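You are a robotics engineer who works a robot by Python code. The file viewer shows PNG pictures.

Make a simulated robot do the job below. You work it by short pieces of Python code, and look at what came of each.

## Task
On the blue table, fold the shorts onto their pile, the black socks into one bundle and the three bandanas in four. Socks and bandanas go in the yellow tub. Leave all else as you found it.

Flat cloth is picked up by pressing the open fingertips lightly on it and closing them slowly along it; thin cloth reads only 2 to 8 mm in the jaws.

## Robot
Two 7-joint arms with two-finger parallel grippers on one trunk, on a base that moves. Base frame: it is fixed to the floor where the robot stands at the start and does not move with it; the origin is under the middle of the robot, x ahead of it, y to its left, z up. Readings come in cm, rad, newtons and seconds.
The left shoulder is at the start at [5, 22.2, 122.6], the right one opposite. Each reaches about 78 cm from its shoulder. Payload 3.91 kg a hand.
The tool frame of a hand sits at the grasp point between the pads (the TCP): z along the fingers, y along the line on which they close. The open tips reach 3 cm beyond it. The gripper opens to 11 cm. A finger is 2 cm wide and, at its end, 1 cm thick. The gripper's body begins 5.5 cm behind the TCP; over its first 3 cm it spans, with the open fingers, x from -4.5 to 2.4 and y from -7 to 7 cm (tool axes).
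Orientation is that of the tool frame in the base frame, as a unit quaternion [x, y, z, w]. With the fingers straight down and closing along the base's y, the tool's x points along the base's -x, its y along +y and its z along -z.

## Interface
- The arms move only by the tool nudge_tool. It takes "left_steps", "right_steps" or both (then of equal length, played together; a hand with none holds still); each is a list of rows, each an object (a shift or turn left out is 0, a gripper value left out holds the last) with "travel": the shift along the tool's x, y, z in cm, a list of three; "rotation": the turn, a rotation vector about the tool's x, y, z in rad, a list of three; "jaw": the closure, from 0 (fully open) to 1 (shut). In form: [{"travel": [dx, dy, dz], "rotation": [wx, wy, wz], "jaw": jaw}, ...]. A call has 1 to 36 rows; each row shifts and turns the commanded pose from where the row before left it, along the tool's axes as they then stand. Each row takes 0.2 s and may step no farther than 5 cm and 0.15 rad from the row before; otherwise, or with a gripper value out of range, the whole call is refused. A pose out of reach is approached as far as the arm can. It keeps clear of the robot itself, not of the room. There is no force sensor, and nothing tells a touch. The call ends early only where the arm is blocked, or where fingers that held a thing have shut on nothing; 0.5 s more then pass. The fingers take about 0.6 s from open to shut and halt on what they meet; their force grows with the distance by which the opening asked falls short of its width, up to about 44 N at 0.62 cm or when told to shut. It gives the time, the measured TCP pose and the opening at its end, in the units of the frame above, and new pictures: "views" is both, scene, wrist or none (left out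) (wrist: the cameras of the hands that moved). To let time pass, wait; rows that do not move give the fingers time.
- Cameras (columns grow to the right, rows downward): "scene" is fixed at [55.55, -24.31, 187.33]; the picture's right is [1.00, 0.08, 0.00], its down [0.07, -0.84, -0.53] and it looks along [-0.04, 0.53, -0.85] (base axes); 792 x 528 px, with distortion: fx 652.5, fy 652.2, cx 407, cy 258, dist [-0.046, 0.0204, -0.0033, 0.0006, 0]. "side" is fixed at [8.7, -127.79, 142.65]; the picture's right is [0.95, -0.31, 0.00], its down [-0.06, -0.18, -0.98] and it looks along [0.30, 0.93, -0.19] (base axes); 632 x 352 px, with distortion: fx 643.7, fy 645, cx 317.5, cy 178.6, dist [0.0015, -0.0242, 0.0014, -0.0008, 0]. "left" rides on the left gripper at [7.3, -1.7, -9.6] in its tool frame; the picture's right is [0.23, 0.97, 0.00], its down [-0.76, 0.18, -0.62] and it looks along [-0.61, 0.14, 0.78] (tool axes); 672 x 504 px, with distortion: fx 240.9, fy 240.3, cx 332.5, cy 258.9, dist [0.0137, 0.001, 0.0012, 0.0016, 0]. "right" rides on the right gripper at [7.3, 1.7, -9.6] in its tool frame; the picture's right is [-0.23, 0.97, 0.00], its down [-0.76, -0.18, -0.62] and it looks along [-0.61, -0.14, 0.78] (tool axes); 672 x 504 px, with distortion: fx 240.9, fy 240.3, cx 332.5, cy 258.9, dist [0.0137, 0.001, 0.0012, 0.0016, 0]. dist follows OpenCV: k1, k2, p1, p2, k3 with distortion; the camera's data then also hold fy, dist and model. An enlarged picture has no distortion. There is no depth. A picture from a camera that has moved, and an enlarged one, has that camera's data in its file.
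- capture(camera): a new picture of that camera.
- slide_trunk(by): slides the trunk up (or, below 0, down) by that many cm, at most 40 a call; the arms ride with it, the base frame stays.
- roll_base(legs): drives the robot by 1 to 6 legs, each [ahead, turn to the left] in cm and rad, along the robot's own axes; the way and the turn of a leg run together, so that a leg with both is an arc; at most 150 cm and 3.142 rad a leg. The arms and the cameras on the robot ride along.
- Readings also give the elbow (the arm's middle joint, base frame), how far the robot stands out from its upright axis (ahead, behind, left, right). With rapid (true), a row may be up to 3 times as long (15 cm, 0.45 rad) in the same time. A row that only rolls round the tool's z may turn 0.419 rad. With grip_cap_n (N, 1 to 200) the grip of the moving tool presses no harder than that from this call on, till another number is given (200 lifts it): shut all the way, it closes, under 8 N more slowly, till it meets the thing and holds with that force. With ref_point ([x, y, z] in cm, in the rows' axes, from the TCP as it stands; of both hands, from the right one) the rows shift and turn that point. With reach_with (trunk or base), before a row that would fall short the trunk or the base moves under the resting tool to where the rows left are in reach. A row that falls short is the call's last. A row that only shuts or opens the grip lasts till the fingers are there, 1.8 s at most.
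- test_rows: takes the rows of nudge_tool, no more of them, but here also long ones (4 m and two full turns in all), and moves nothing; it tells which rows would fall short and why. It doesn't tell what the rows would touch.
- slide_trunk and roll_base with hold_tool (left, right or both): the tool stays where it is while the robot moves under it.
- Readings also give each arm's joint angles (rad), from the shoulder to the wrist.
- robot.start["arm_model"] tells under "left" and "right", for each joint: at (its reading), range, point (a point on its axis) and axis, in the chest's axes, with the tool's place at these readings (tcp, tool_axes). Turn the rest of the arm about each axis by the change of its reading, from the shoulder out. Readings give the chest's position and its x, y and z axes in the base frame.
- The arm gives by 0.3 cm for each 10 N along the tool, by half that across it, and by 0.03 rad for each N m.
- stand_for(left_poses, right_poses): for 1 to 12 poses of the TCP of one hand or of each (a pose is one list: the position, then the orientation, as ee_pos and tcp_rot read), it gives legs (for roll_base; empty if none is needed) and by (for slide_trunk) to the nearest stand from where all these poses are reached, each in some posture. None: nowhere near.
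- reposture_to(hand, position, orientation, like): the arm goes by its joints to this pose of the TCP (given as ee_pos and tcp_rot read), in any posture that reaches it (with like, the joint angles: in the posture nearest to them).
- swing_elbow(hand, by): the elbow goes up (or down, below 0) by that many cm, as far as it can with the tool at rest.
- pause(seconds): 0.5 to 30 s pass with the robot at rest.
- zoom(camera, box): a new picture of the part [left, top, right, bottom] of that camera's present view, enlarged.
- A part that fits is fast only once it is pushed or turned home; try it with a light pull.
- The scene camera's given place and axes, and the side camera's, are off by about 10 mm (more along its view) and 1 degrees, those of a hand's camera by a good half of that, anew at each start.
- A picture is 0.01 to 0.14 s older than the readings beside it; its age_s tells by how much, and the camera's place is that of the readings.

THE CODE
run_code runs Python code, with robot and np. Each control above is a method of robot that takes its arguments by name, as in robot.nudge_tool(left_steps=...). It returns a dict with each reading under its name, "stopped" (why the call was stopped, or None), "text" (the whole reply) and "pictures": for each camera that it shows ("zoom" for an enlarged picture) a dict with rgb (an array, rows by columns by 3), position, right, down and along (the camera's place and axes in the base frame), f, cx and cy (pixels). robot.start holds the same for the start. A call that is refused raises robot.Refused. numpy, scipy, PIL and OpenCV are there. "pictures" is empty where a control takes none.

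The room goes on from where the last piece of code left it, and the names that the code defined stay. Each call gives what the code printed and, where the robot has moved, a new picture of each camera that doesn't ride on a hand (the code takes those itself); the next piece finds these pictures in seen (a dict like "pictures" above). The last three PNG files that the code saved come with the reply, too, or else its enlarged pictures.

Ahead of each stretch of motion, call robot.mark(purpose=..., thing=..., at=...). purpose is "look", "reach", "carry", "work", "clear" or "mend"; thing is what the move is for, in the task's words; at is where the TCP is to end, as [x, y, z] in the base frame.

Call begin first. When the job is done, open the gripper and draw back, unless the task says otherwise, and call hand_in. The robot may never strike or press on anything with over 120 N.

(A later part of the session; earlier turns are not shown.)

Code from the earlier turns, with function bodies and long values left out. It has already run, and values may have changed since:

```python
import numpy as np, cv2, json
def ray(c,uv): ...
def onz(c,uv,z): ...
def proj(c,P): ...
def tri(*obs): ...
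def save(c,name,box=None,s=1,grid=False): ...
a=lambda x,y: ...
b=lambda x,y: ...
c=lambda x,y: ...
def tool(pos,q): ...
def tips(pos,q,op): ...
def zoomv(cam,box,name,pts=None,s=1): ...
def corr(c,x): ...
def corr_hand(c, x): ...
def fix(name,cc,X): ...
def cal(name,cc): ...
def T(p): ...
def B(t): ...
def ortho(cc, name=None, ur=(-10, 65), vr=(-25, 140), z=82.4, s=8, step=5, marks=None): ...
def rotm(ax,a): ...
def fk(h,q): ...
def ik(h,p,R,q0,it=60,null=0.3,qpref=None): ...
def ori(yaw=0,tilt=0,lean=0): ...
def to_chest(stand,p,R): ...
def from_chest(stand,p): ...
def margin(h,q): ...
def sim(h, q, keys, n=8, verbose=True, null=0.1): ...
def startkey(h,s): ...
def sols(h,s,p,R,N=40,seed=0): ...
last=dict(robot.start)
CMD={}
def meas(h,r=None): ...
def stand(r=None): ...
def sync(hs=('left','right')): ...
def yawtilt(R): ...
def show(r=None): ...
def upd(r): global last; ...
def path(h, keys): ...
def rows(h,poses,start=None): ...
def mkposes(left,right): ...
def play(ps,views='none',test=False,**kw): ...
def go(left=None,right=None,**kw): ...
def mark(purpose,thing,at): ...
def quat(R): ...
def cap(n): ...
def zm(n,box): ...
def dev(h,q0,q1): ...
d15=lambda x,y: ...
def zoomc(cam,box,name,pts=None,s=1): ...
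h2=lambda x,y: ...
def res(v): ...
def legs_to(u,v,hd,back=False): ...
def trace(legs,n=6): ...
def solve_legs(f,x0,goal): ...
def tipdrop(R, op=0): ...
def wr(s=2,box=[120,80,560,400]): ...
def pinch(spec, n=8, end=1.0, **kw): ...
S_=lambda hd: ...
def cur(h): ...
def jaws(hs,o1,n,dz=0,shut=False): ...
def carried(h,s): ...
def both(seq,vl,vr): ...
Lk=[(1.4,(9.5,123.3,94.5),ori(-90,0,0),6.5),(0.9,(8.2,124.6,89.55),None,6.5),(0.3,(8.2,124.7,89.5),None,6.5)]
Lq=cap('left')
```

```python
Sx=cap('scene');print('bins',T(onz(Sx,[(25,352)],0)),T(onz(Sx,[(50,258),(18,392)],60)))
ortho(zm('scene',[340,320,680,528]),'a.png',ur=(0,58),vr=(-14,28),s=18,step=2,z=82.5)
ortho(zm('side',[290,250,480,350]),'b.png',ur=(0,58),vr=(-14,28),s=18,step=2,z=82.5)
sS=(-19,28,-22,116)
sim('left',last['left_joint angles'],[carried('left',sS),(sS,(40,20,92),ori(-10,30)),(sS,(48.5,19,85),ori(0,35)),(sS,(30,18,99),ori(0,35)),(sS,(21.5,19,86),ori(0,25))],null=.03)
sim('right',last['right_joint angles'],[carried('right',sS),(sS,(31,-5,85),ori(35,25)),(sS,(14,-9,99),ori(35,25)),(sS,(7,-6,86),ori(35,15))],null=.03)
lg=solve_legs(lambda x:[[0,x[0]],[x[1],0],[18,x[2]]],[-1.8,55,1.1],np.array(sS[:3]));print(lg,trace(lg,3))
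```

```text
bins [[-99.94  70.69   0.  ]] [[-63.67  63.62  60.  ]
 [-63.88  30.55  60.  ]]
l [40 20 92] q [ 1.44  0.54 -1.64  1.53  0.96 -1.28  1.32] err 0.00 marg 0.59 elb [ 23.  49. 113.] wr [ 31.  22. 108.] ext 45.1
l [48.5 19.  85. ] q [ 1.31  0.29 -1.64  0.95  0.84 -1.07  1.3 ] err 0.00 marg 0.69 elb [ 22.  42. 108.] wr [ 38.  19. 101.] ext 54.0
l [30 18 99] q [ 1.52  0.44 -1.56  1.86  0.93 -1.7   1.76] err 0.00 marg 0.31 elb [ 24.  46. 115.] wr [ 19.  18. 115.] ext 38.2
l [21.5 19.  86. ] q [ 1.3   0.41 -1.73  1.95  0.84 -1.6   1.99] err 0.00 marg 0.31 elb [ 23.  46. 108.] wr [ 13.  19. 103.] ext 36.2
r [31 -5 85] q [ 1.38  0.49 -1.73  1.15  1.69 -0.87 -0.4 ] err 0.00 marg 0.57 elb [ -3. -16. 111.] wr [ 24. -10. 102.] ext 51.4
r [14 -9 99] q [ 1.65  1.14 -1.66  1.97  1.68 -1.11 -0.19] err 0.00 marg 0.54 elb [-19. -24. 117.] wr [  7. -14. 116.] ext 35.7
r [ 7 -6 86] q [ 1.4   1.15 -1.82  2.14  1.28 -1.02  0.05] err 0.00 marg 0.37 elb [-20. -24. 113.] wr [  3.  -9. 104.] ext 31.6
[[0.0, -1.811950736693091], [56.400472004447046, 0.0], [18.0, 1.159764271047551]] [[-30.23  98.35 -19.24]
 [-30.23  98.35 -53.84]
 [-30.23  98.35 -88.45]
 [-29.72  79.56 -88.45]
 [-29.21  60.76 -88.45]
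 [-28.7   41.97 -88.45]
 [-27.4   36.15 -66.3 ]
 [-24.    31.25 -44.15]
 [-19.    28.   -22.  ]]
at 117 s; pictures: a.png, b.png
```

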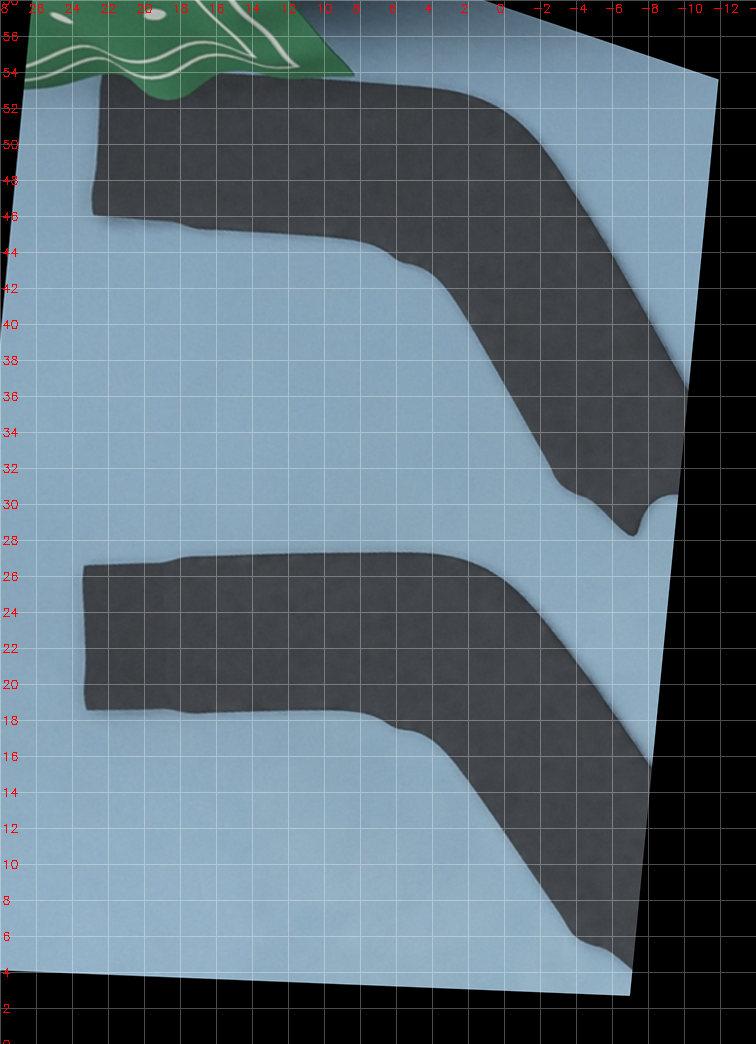

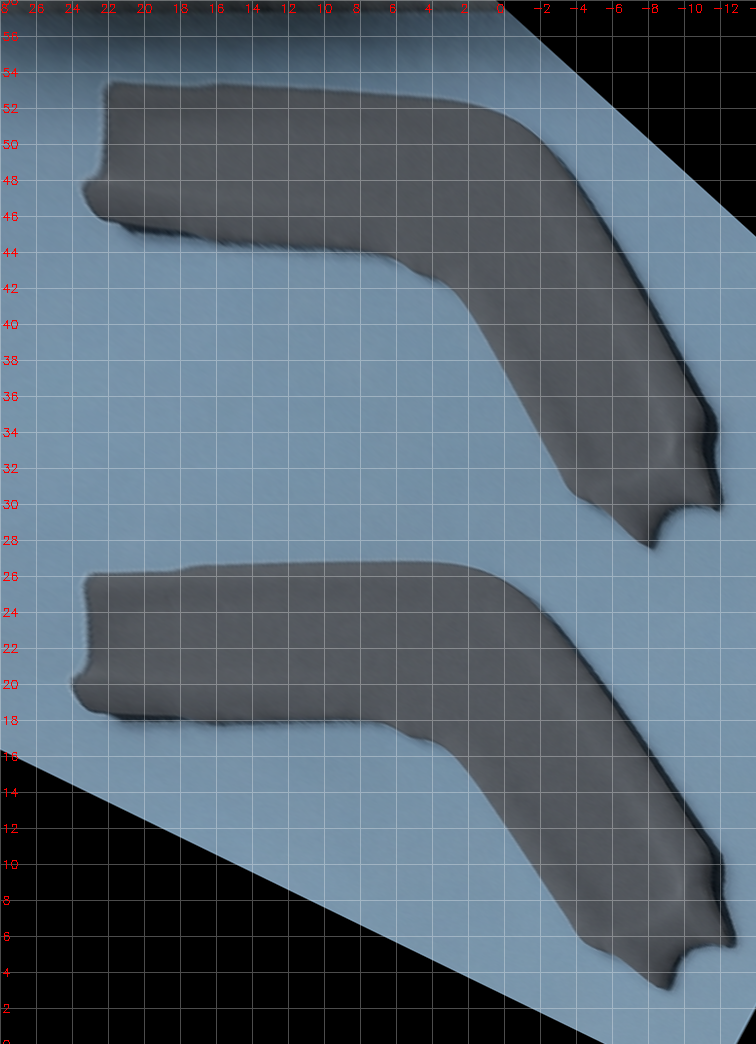

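```python
mark('reach','black socks',(48.6,18.3,88))
upd(robot.roll_base(legs=lg));sync();show()
```

```text
left at [ 29.62  19.66 100.04] ytl [-94.   8.   0.] open 4.94 d [0. 0. 0.] q [ 1.61  0.54 -1.54  1.64  1.63 -1.48 -0.18] elb [ 25.  51. 117.]
right at [13.6  -7.15 99.05] ytl [39. 15.  0.] open 5.13 d [0. 0. 0.] q [ 1.81  1.09 -1.82  2.02  1.69 -1.24 -0.14] elb [-16. -23. 120.]
stand [-17.2  28.6 -20.6 116.3] t 127.4 out [53.0, 29.0, 42.0, 54.0]
at 127 s; pictures: scene, side
```

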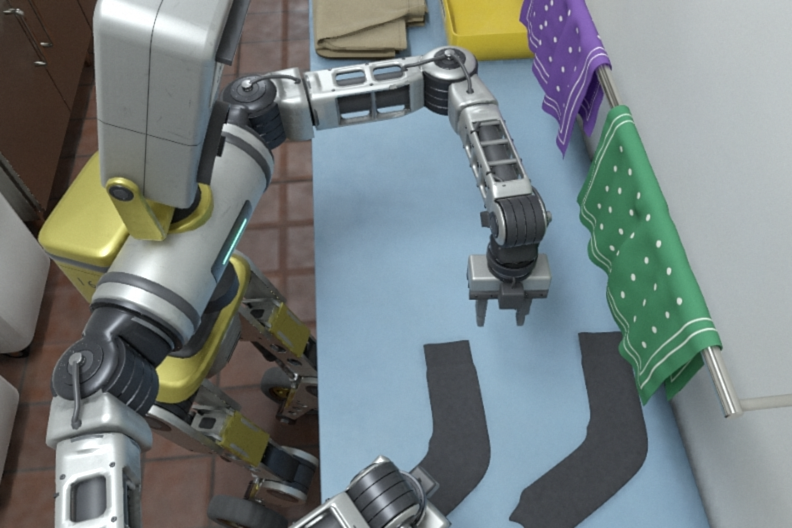

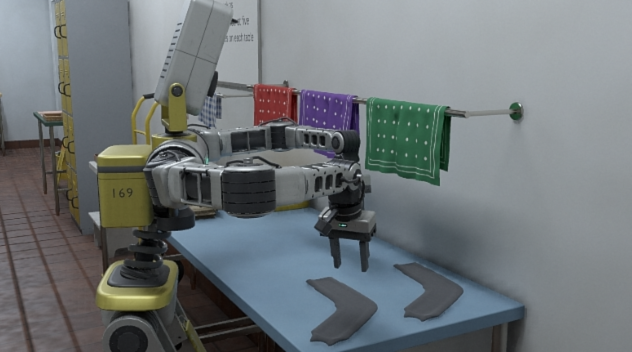

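```python
def at_tip(u,v,z,R):
    # TCP that puts the lowest fingertip edge at (u,v,z)
    sx=-np.sign(R[2,0])*min(1,abs(R[2,0])/.08)
    o=R@np.array([.75*sx,0,2.8]);return np.array([u-o[0],v-o[1],z+tipdrop(R)])
RL=ori(-3.5,33);RR=ori(28.7,20)
gl=at_tip(49.8,18.3,82.1,RL);gr=at_tip(34.3,-6.6,82.1,RR);print(gl,gr)
up=lambda p,d:np.array(p)+[0,0,d]
Lk=[(1.4,(36,19,94),ori(-50,22),4.8),(1.6,up(gl,3)-[1,0,0],RL,4.8),(0.8,gl,RL,4.8)]
Rk=[(3.0,up(gr,3),RR,4.8),(0.8,gr,RR,4.8)]
r=go(Lk,Rk,test=True)
if 'every row' in r['text']:
    mark('reach','black socks',gl)
    go(Lk,Rk);show();wr()
```

```text
[48.91 18.35 85.05] [34.08 -6.72 85.18]
left 19 rows, max step 2.0 0.153
right 19 rows, max step 2.2 0.020
every row is in reach
Traceback (most recent call last):
  File "code56", line 14, in <module>
    go(Lk,Rk);show();wr()
    ~~^^^^^^^
  File "code12", line 60, in go
    def go(left=None,right=None,**kw): return play(mkposes(left,right),**kw)
                                              ~~~~^^^^^^^^^^^^^^^^^^^^^^^^^^
  File "code12", line 50, in play
    assert test or (mt<=5 and mr<=.15),(h,mt,mr)
           ^^^^^^^^^^^^^^^^^^^^^^^^^^^
AssertionError: ('left', np.float64(2.015878827736048), np.float64(0.15348856469055264))
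at 127 s; pictures: scene, side
```

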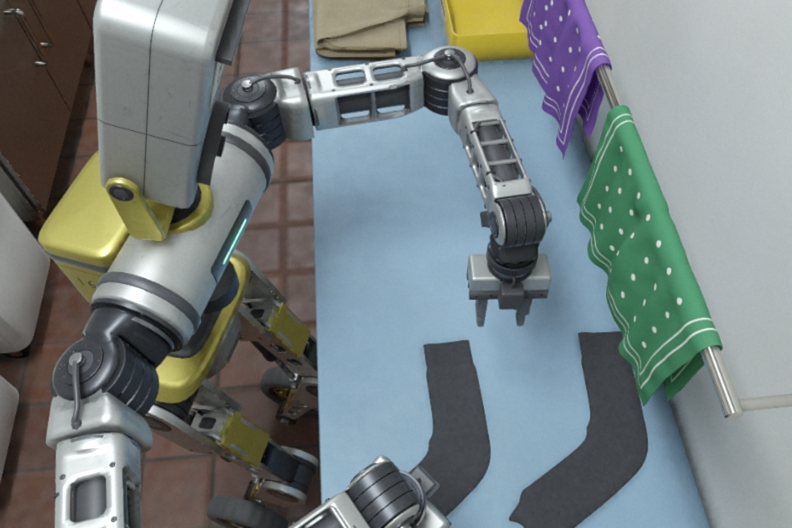

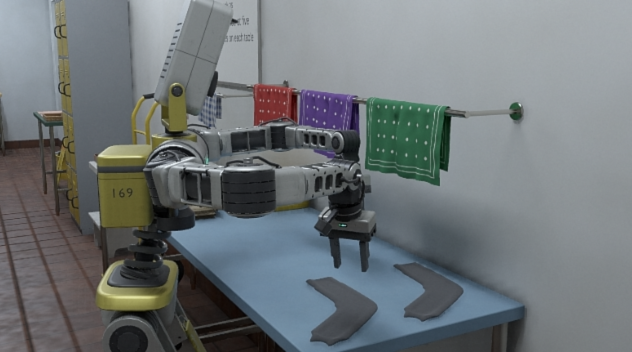

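```python
def go(left=None,right=None,test=False,**kw):
    k=1.0
    while True:
        sc=lambda K:[(dt*k,*r) for dt,*r in K] if K else None
        ps=mkposes(sc(left),sc(right))
        rr=sum([rows(h,ps[h]) for h in ps],[])
        if max(np.linalg.norm(x['travel']) for x in rr)<=4.9 and max(np.linalg.norm(x['rotation']) for x in rr)<=.147: break
        k*=1.05
    n=len(next(iter(ps.values())));kk=int(np.ceil(n/36));idx=list(range(n-1,-1,-kk))[::-1]
    r=robot.test_rows(**{h+'_steps':rows(h,[ps[h][i] for i in idx]) for h in ps})
    if test: print(n,'rows;',r['text']);return r
    if 'every row' not in r['text']: raise RuntimeError('not moved: '+r['text'])
    return play(ps,**kw)
gl=at_tip(49.8,18.3,82.2,RL);gr=at_tip(34.3,-6.6,82.2,RR)
Lk=[(1.4,(36,19,94),ori(-50,22),4.8),(1.6,up(gl,3)-[1,0,0],RL,4.8),(0.8,gl,RL,4.8)]
Rk=[(3.0,up(gr,3),RR,4.8),(0.8,gr,RR,4.8)]
mark('reach','black socks',gl)
go(Lk,Rk);show();wr()
```

```text
left at [48.93 18.31 85.39] ytl [-3. 33. -0.] open 4.67 d [ 0.02 -0.05  0.24] q [ 1.3   0.25 -1.62  0.94  0.87 -1.06  1.22] elb [ 24.  43. 108.]
right at [34.11 -6.72 85.41] ytl [29. 20. -0.] open 4.83 d [0.03 0.01 0.13] q [ 1.42  0.43 -1.77  1.01  1.71 -0.94 -0.33] elb [  1. -14. 112.]
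stand [-17.1  28.6 -20.6 116.3] t 131.8 out [69.0, 29.0, 34.0, 40.0]
at 132 s; pictures: scene, side, l.png, r.png
```

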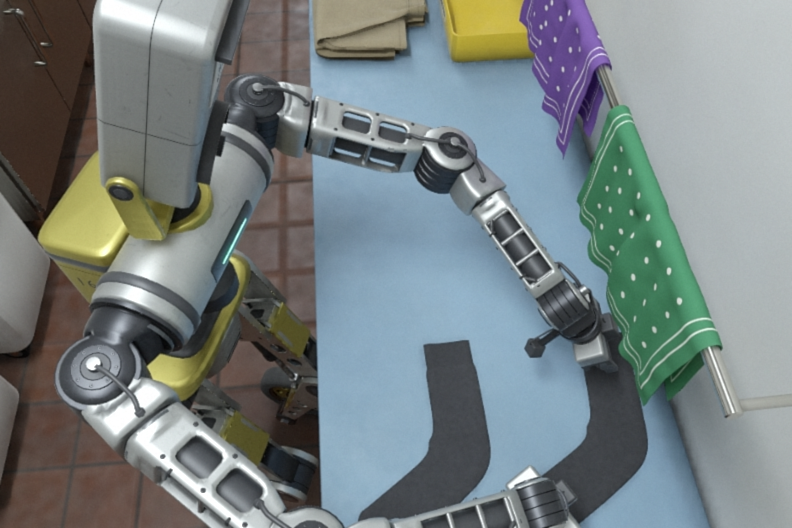

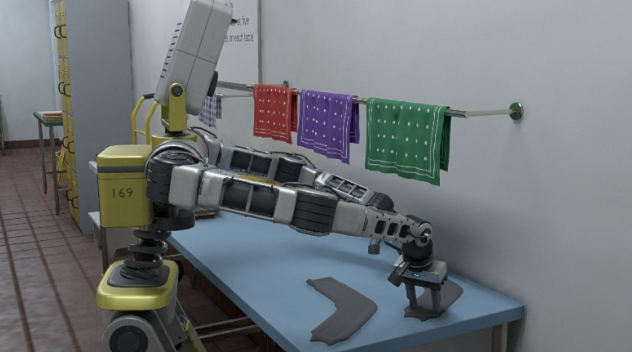

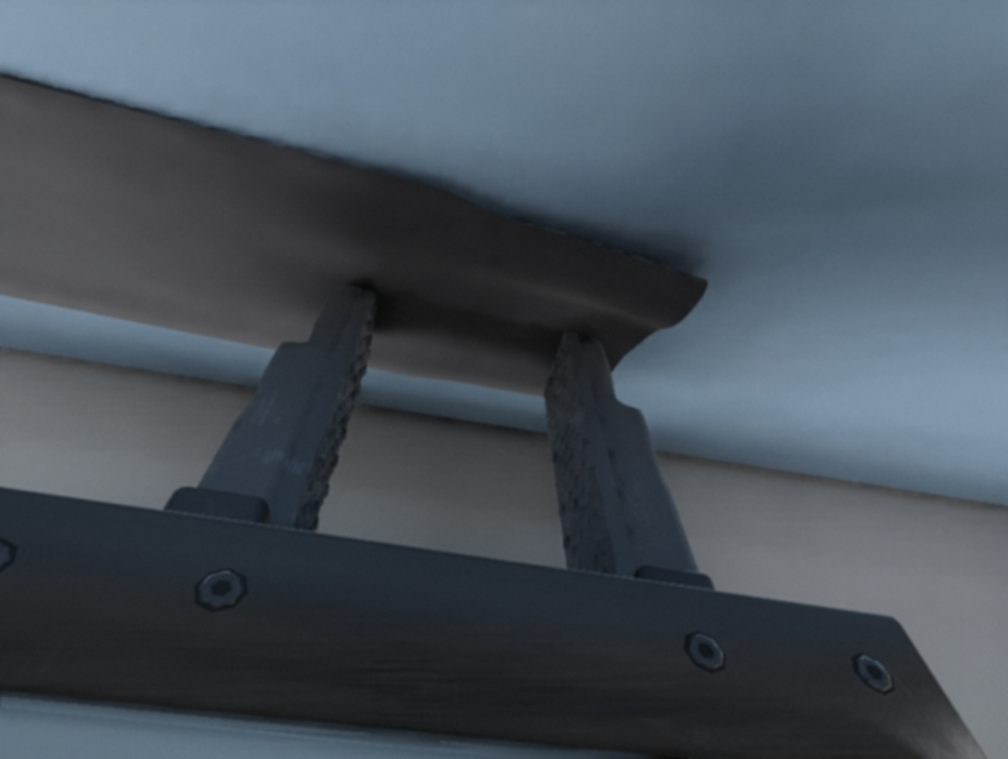

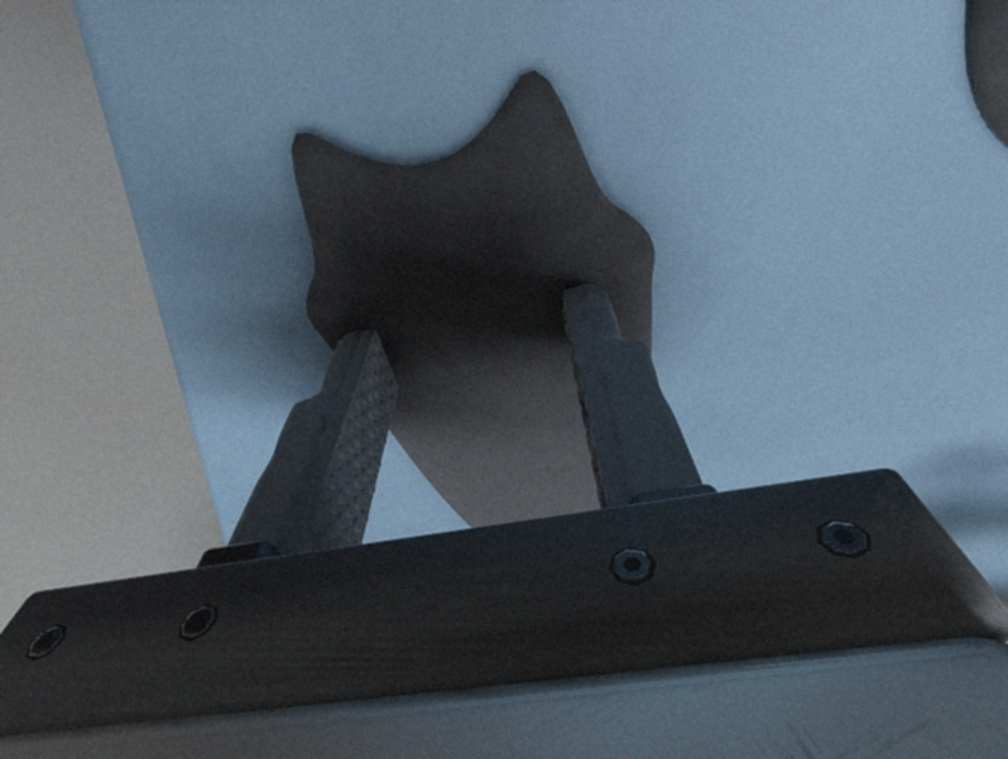

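```python
def pinch(spec,n=7,end=1.0,dz=0):
    ps={}
    for h,(d,k) in spec.items():
        p,R,o=CMD[h];d=np.array(d,float);os_=list(np.linspace(o,end,n+1));L_=[]
        dzh=dz[h] if isinstance(dz,dict) else dz
        for i in range(n+1):   # the arm leads the jaws by one row, as it follows later
            L_.append((p+d*k*(o-os_[min(n,i+1)])/2+[0,0,dzh],R,os_[i]))
        L_+=[(L_[-1][0],R,0.)]*2;ps[h]=L_
    return play(ps)
mark('reach','black socks',gl)
pinch({'left':((0,-1,0),1),'right':((0,0,0),0)},dz={'left':0,'right':-.1});show()
if min(last['left_opening'],last['right_opening'])>0.3:
    pl=CMD['left'][0];pr=CMD['right'][0]
    mark('carry','black socks',(23,17,96))
    go([(0.8,pl+[-2,0,3.5],None,None),(1.6,pl+[-15,0,11],None,None)],[(0.8,pr+[-2,0,3.5],None,None),(1.6,pr+[-14,0,11],None,None)]);show()
wr(box=[60,20,620,400])
zoomc('side',[290,200,480,345],'c.png',s=2)
```

```text
left at [48.95 16.4  85.39] ytl [-4. 33. -0.] open 0.38 d [ 0.04 -0.05  0.24] q [ 1.3   0.18 -1.61  0.84  0.87 -1.05  1.2 ] elb [ 23.  40. 108.]
right at [34.06 -6.71 85.39] ytl [29. 20.  0.] open 0.34 d [-0.02  0.01  0.21] q [ 1.41  0.44 -1.77  1.02  1.71 -0.94 -0.33] elb [  1. -14. 112.]
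stand [-17.1  28.6 -20.6 116.3] t 139.3 out [69.0, 29.0, 32.0, 40.0]
left at [33.99 16.5  96.09] ytl [-4. 33. -0.] open 0.38 d [ 0.08  0.04 -0.06] q [ 1.47  0.38 -1.58  1.7   0.9  -1.56  1.64] elb [ 25.  46. 113.]
right at [20.06 -6.7  96.16] ytl [29. 20. -0.] open 0.34 d [-0.02  0.02 -0.02] q [ 1.72  0.95 -1.83  1.85  1.61 -1.06  0.03] elb [-11. -22. 118.]
stand [-17.1  28.6 -20.6 116.1] t 142.2 out [55.0, 29.0, 37.0, 52.0]
at 142 s; pictures: scene, side, l.png, r.png, c.png
```

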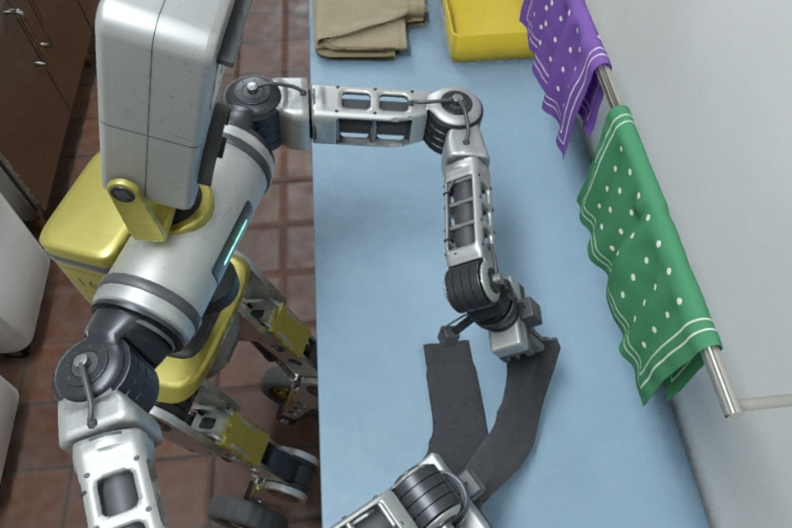

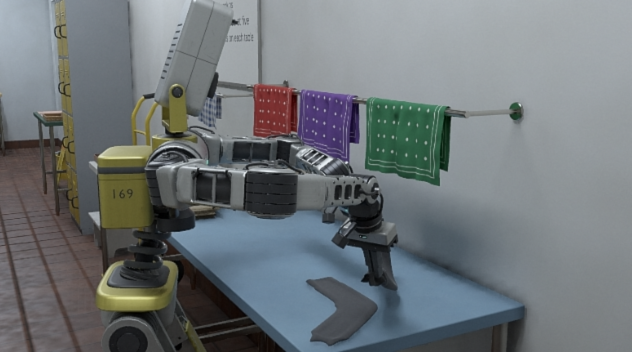

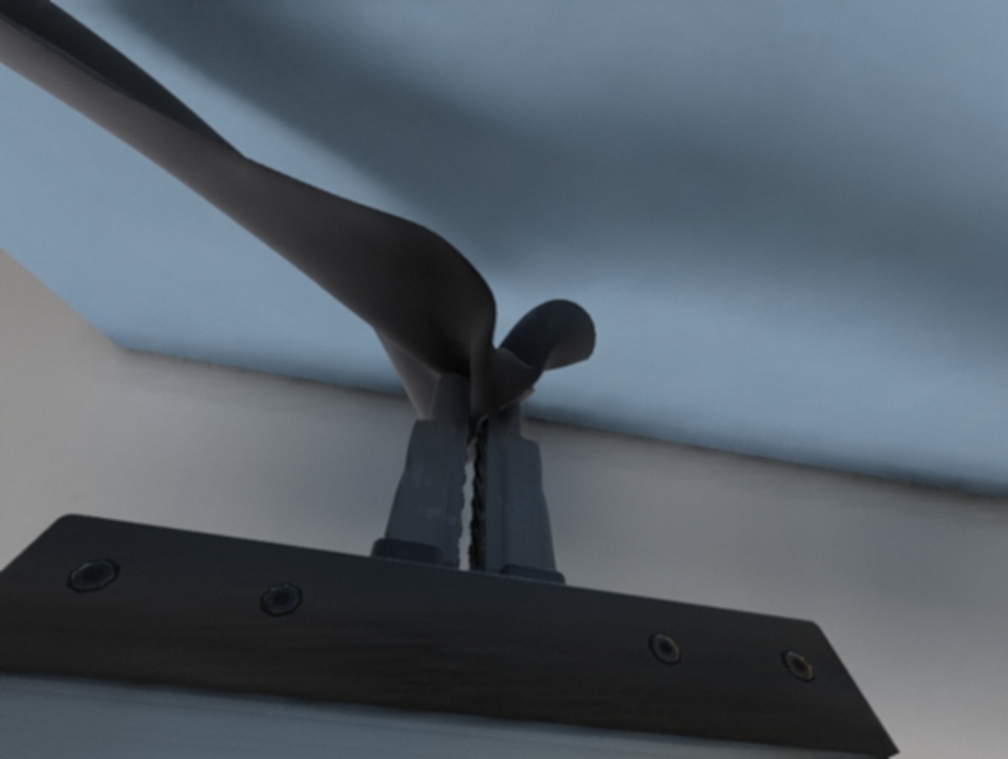

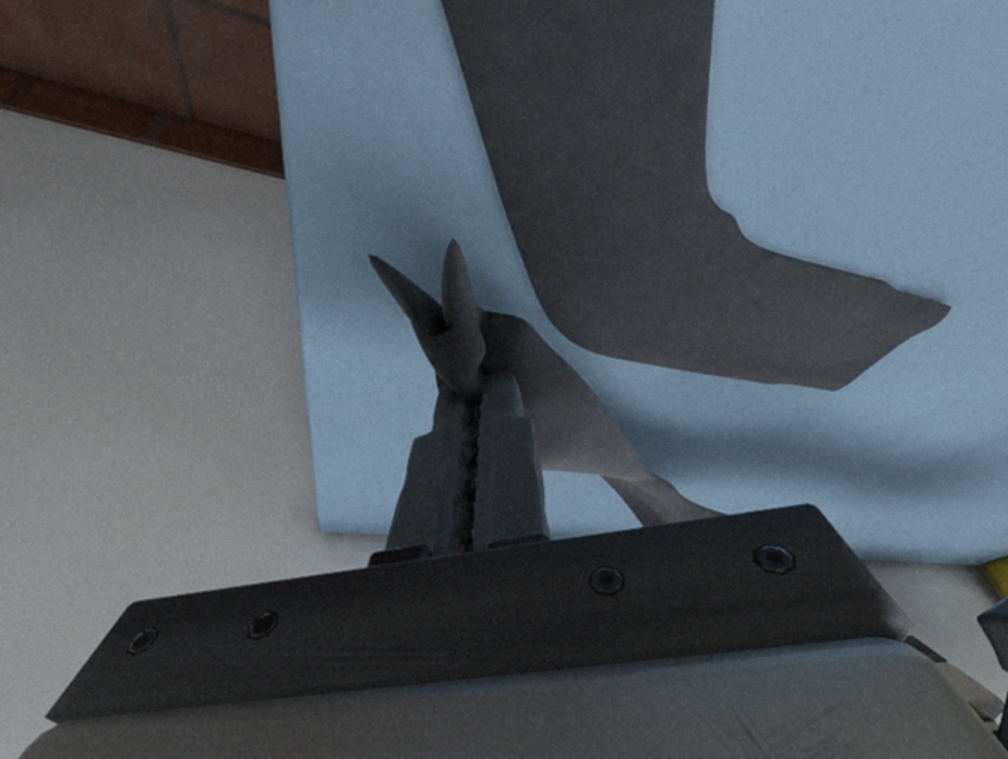

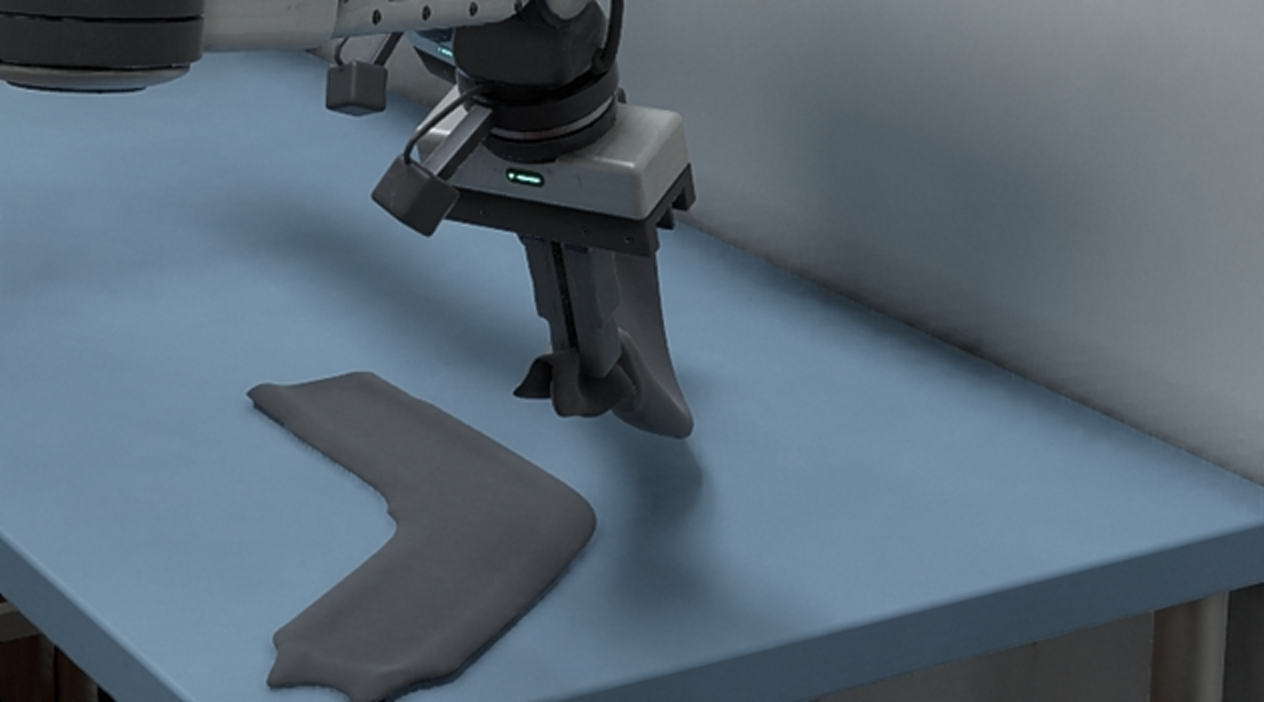

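```python
RL2=ori(0.5,28);RR2=ori(34,18)
fl=at_tip(22.7,17.1,82.95,RL2);fr=at_tip(9.6,-6.9,82.95,RR2)
off=lambda p,d,z:p+np.array([.875*d,-.48*d,z])
Lk=[(1.0,off(fl,6,7.3),RL2,None),(0.8,off(fl,2,3.2),None,None),(0.8,fl,None,None)]
Rk=[(1.0,off(fr,6,7.3),RR2,None),(0.8,off(fr,2,3.2),None,None),(0.8,fr,None,None)]
mark('carry','black socks',fl)
go(Lk,Rk);show()
wr(box=[60,20,620,400])
zoomc('side',[270,230,420,350],'c.png',s=2)
```

```text
left at [22.13 17.13 85.89] ytl [ 0. 28. -0.] open 0.34 d [ 0.08  0.04 -0.07] q [ 1.27  0.29 -1.73  1.88  0.78 -1.64  2.02] elb [ 23.  44. 107.]
right at [ 9.49 -6.92 86.03] ytl [34. 18. -0.] open 0.34 d [ 0.02  0.06 -0.  ] q [ 1.54  1.19 -2.    2.11  1.31 -0.89  0.02] elb [-18. -24. 115.]
stand [-17.1  28.6 -20.6 116.3] t 145.4 out [43.0, 29.0, 34.0, 56.0]
at 145 s; pictures: scene, side, l.png, r.png, c.png
```

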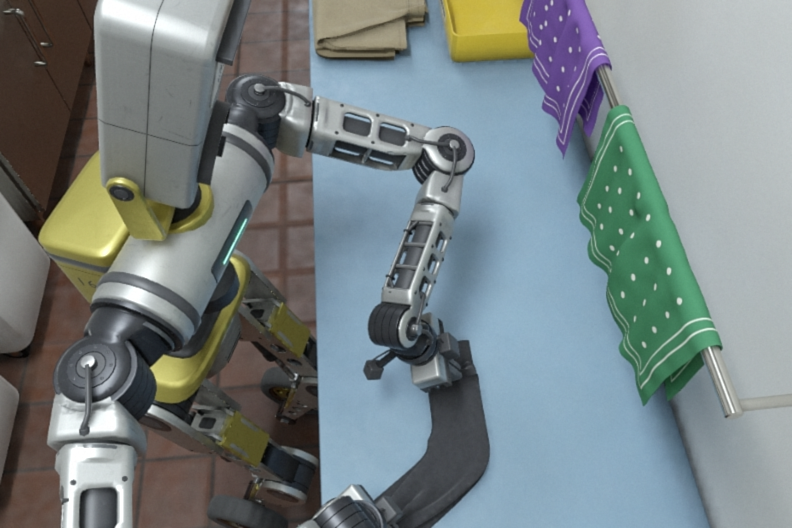

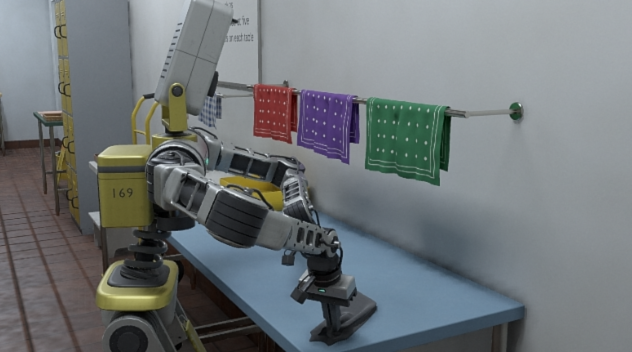

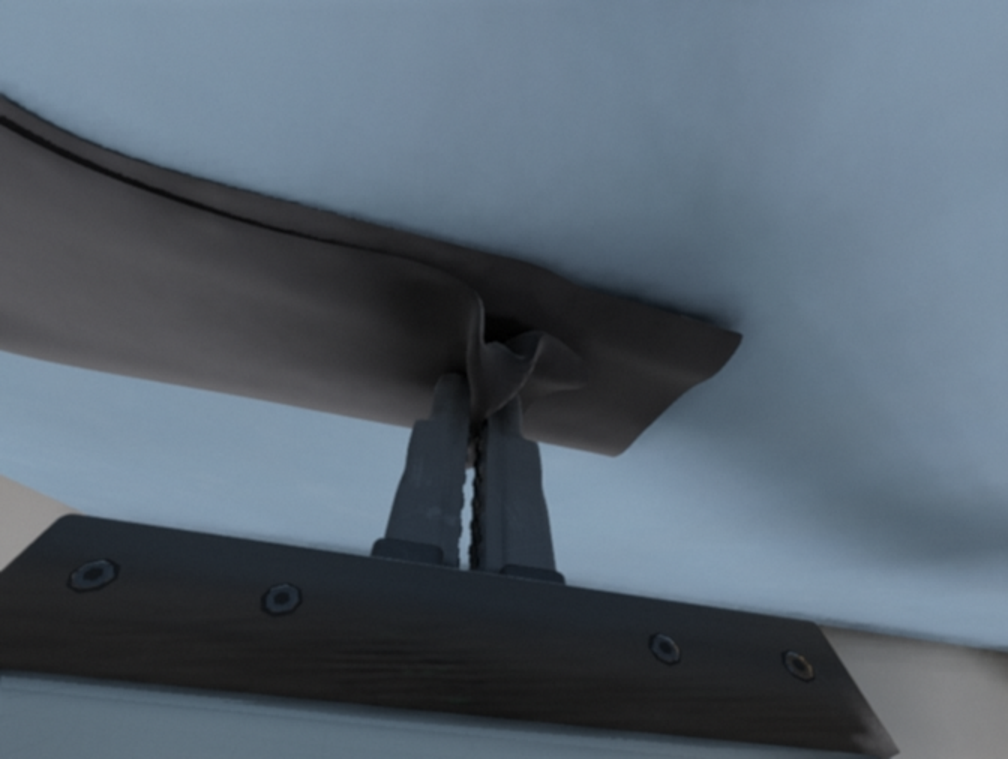

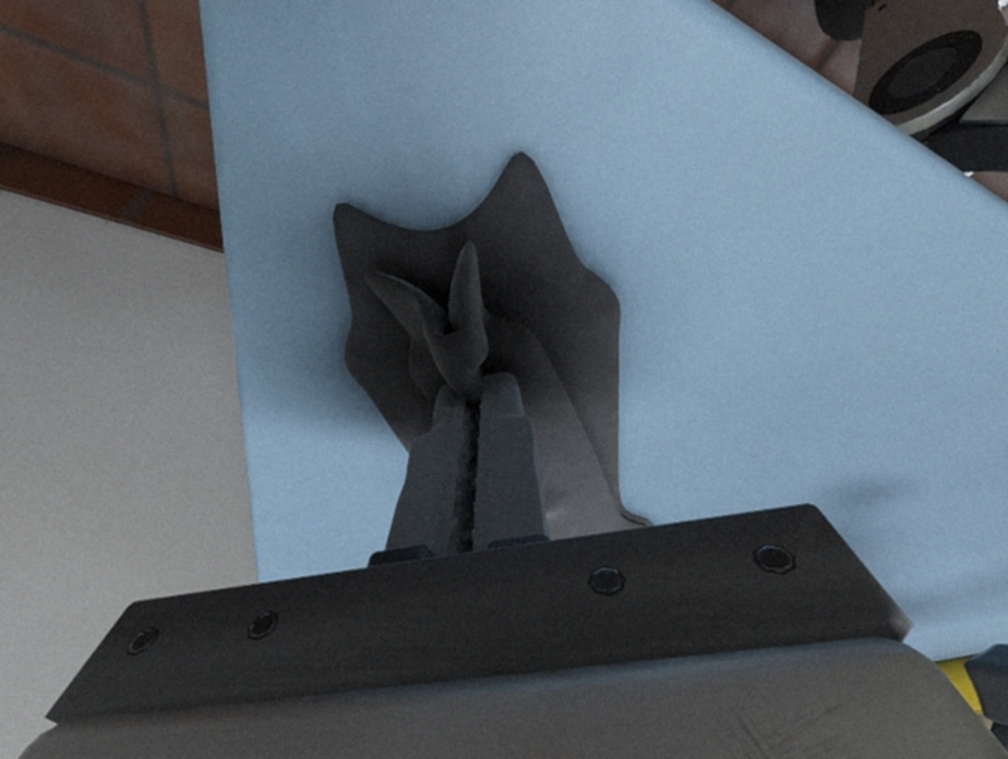

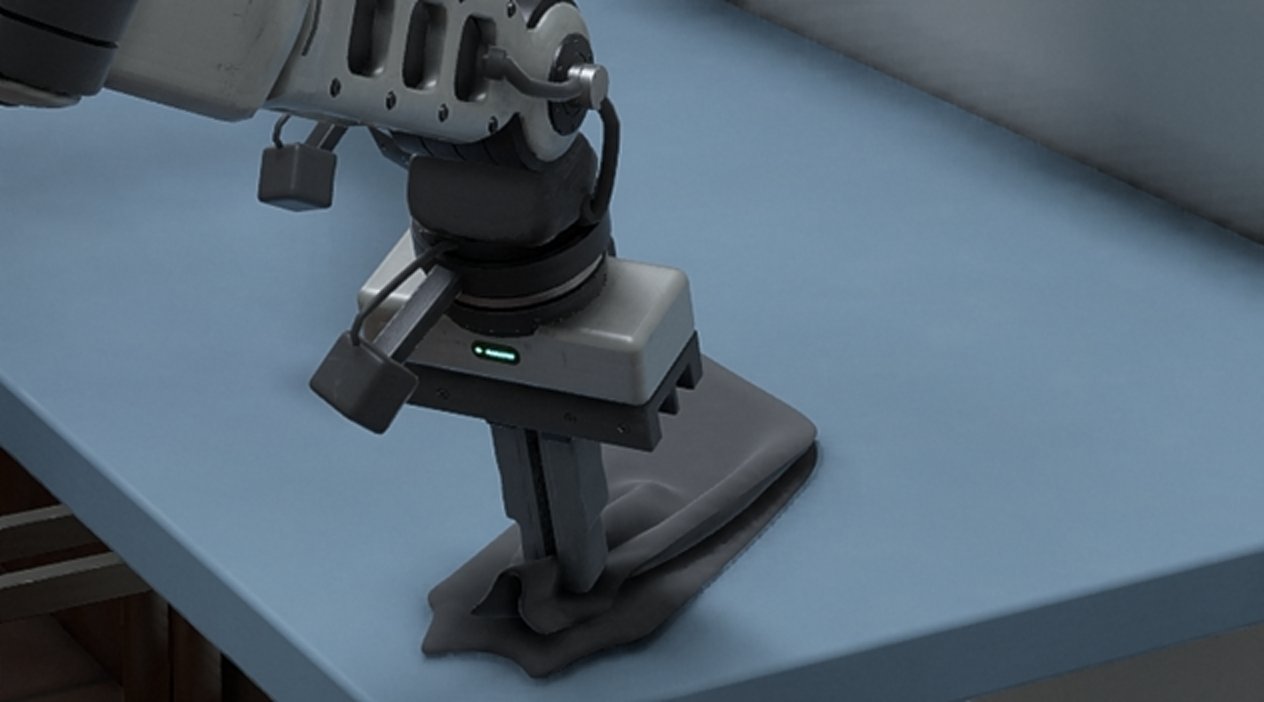

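```python
def unpinch(spec,o1,n=6,dz=0):
    ps={}
    for h,(d,k) in spec.items():
        p,R,o=CMD[h];d=np.array(d,float);os_=list(np.linspace(.6,o1,n+1));L_=[(p+[0,0,dz],R,0.)]
        for i in range(n+1): L_.append((p-d*k*(os_[min(n,i+1)]-.6)/2+[0,0,dz],R,os_[i] if i else 0.))
        ps[h]=L_
    return play(ps)
mark('clear','black socks',CMD['left'][0]+[0,2,4])
unpinch({'left':((0,-1,0),1),'right':((0,0,0),0)},5.0,dz=-.27);show()
Rh=ori(-62,0)
pl=CMD['left'][0];pr=CMD['right'][0]
go([(0.6,pl+[0,0,3],None,None),(1.4,(22,24,95),ori(-25,20),7)],[(0.6,pr+[0,0,3],None,None),(1.4,(14,-4,95),ori(34,12),7)]);show()
ortho(zm('scene',[340,320,560,528]),'a.png',ur=(0,36),vr=(-14,28),s=22,step=2,z=82.8)
ortho(cap('right'),'b.png',ur=(0,36),vr=(-14,28),s=22,step=2,z=82.8)
zoomc('side',[270,250,420,350],'c.png',s=2)
```

```text
left at [22.07 19.37 85.69] ytl [ 0. 28. -0.] open 4.98 d [ 0.02  0.08 -0.  ] q [ 1.26  0.36 -1.74  1.96  0.75 -1.64  2.03] elb [ 24.  46. 107.]
right at [ 9.48 -6.9  85.75] ytl [34. 18. -0.] open 5.02 d [ 0.    0.09 -0.01] q [ 1.54  1.18 -2.    2.11  1.31 -0.88  0.02] elb [-18. -24. 115.]
stand [-17.1  28.6 -20.6 116.3] t 147.4 out [43.0, 29.0, 37.0, 56.0]
left at [22.05 24.06 94.99] ytl [-25.  20.  -0.] open 6.99 d [ 0.05  0.06 -0.01] q [ 1.45  0.68 -1.58  2.22  1.1  -1.52  1.48] elb [ 24.  55. 113.]
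right at [13.98 -3.97 94.96] ytl [34. 12. -0.] open 7.03 d [-0.02  0.03 -0.04] q [ 1.71  0.99 -1.84  2.06  1.55 -1.19  0.1 ] elb [-13. -23. 118.]
stand [-17.1  28.6 -20.6 116.4] t 149.9 out [46.0, 29.0, 45.0, 53.0]
at 150 s; pictures: scene, side, a.png, b.png, c.png
```

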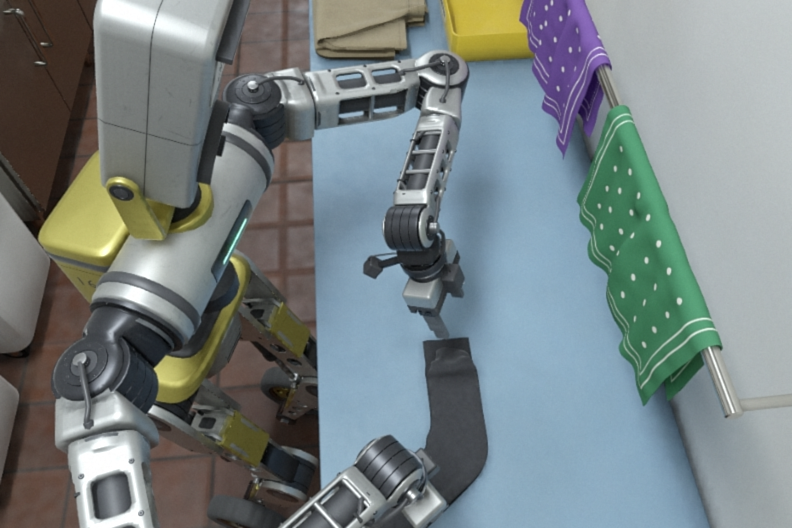

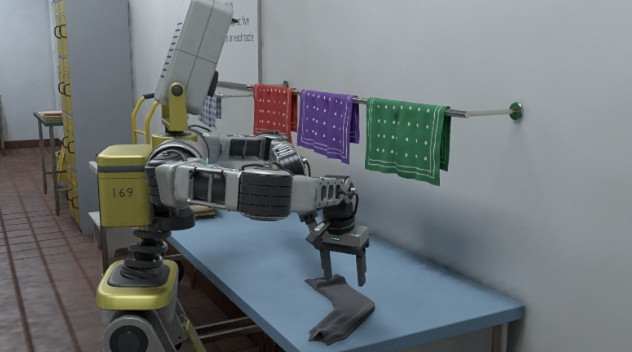

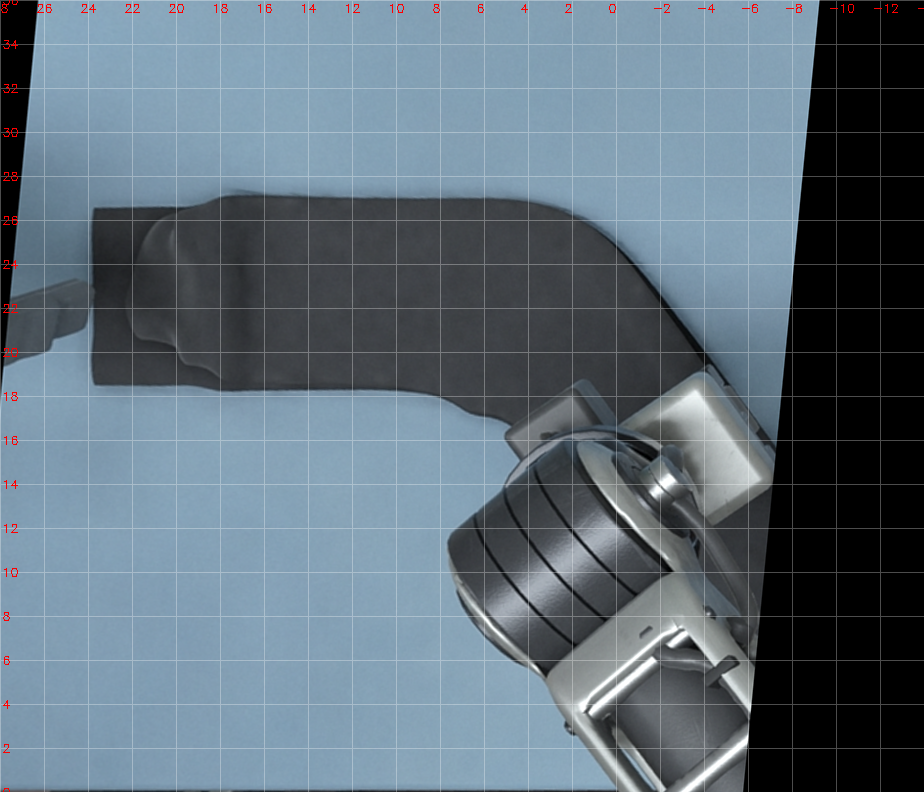

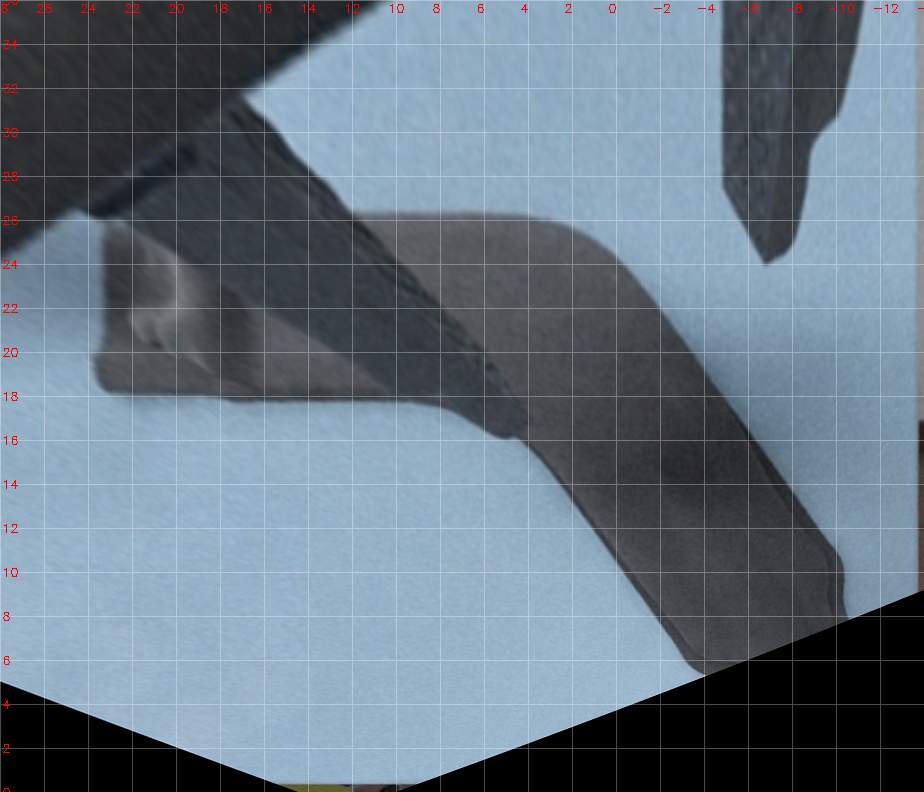

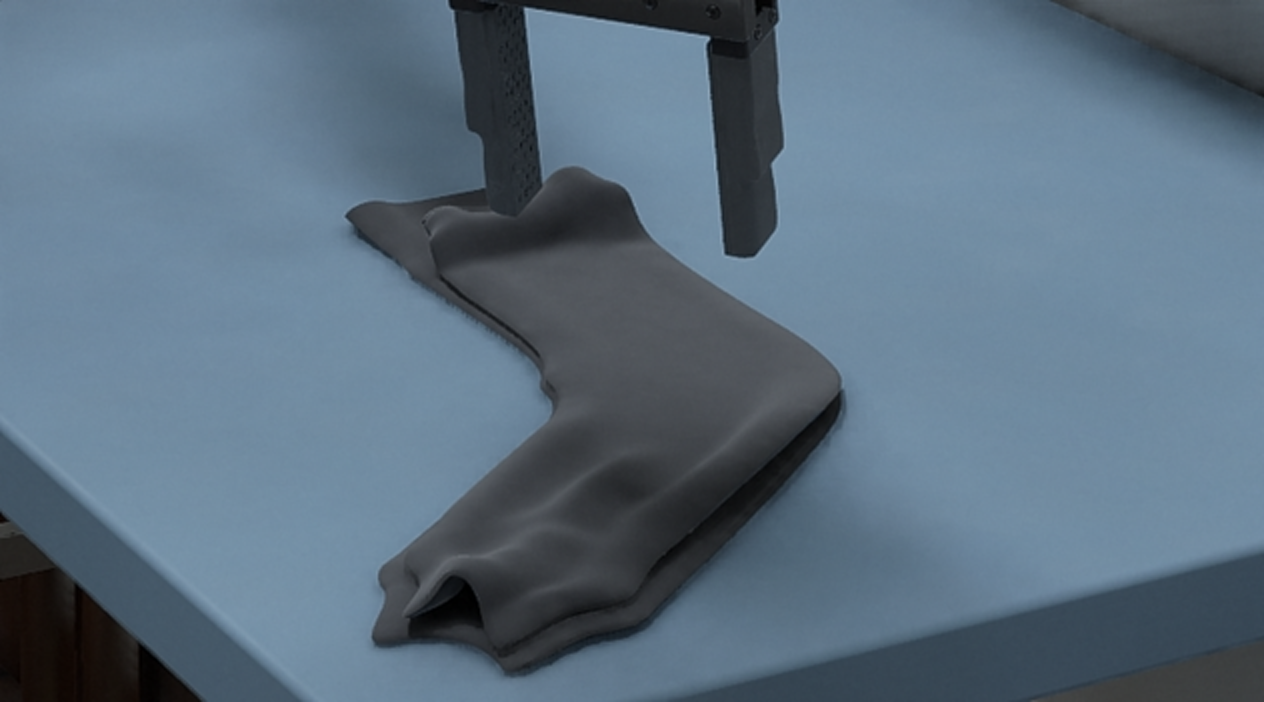

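```python
RH=ori(-28,12);gh=at_tip(22.2,2.7,82.35,RH)
Lk=[(0.6,(22,21,95),None,7),(1.6,up(gh,4),RH,7),(0.8,gh,RH,7)]
Rk=[(1.6,(12,-17,100),ori(20,15),7)]
mark('reach','black socks',gh)
go(Lk,Rk);show();wr()
```

```text
left at [22.37  2.63 85.62] ytl [-28.  12.  -0.] open 6.99 d [ 0.04 -0.    0.18] q [ 1.31 -0.09 -1.64  1.21  1.14 -1.36  1.23] elb [ 20.  33. 108.]
right at [ 12.04 -16.88 100.02] ytl [20. 15. -0.] open 7.03 d [0.04 0.12 0.02] q [ 1.83  1.27 -1.8   1.9   1.67 -1.31 -0.1 ] elb [-21. -24. 118.]
stand [-17.1  28.6 -20.6 116.1] t 153.3 out [50.0, 29.0, 29.0, 56.0]
at 154 s; pictures: scene, side, l.png, r.png
```

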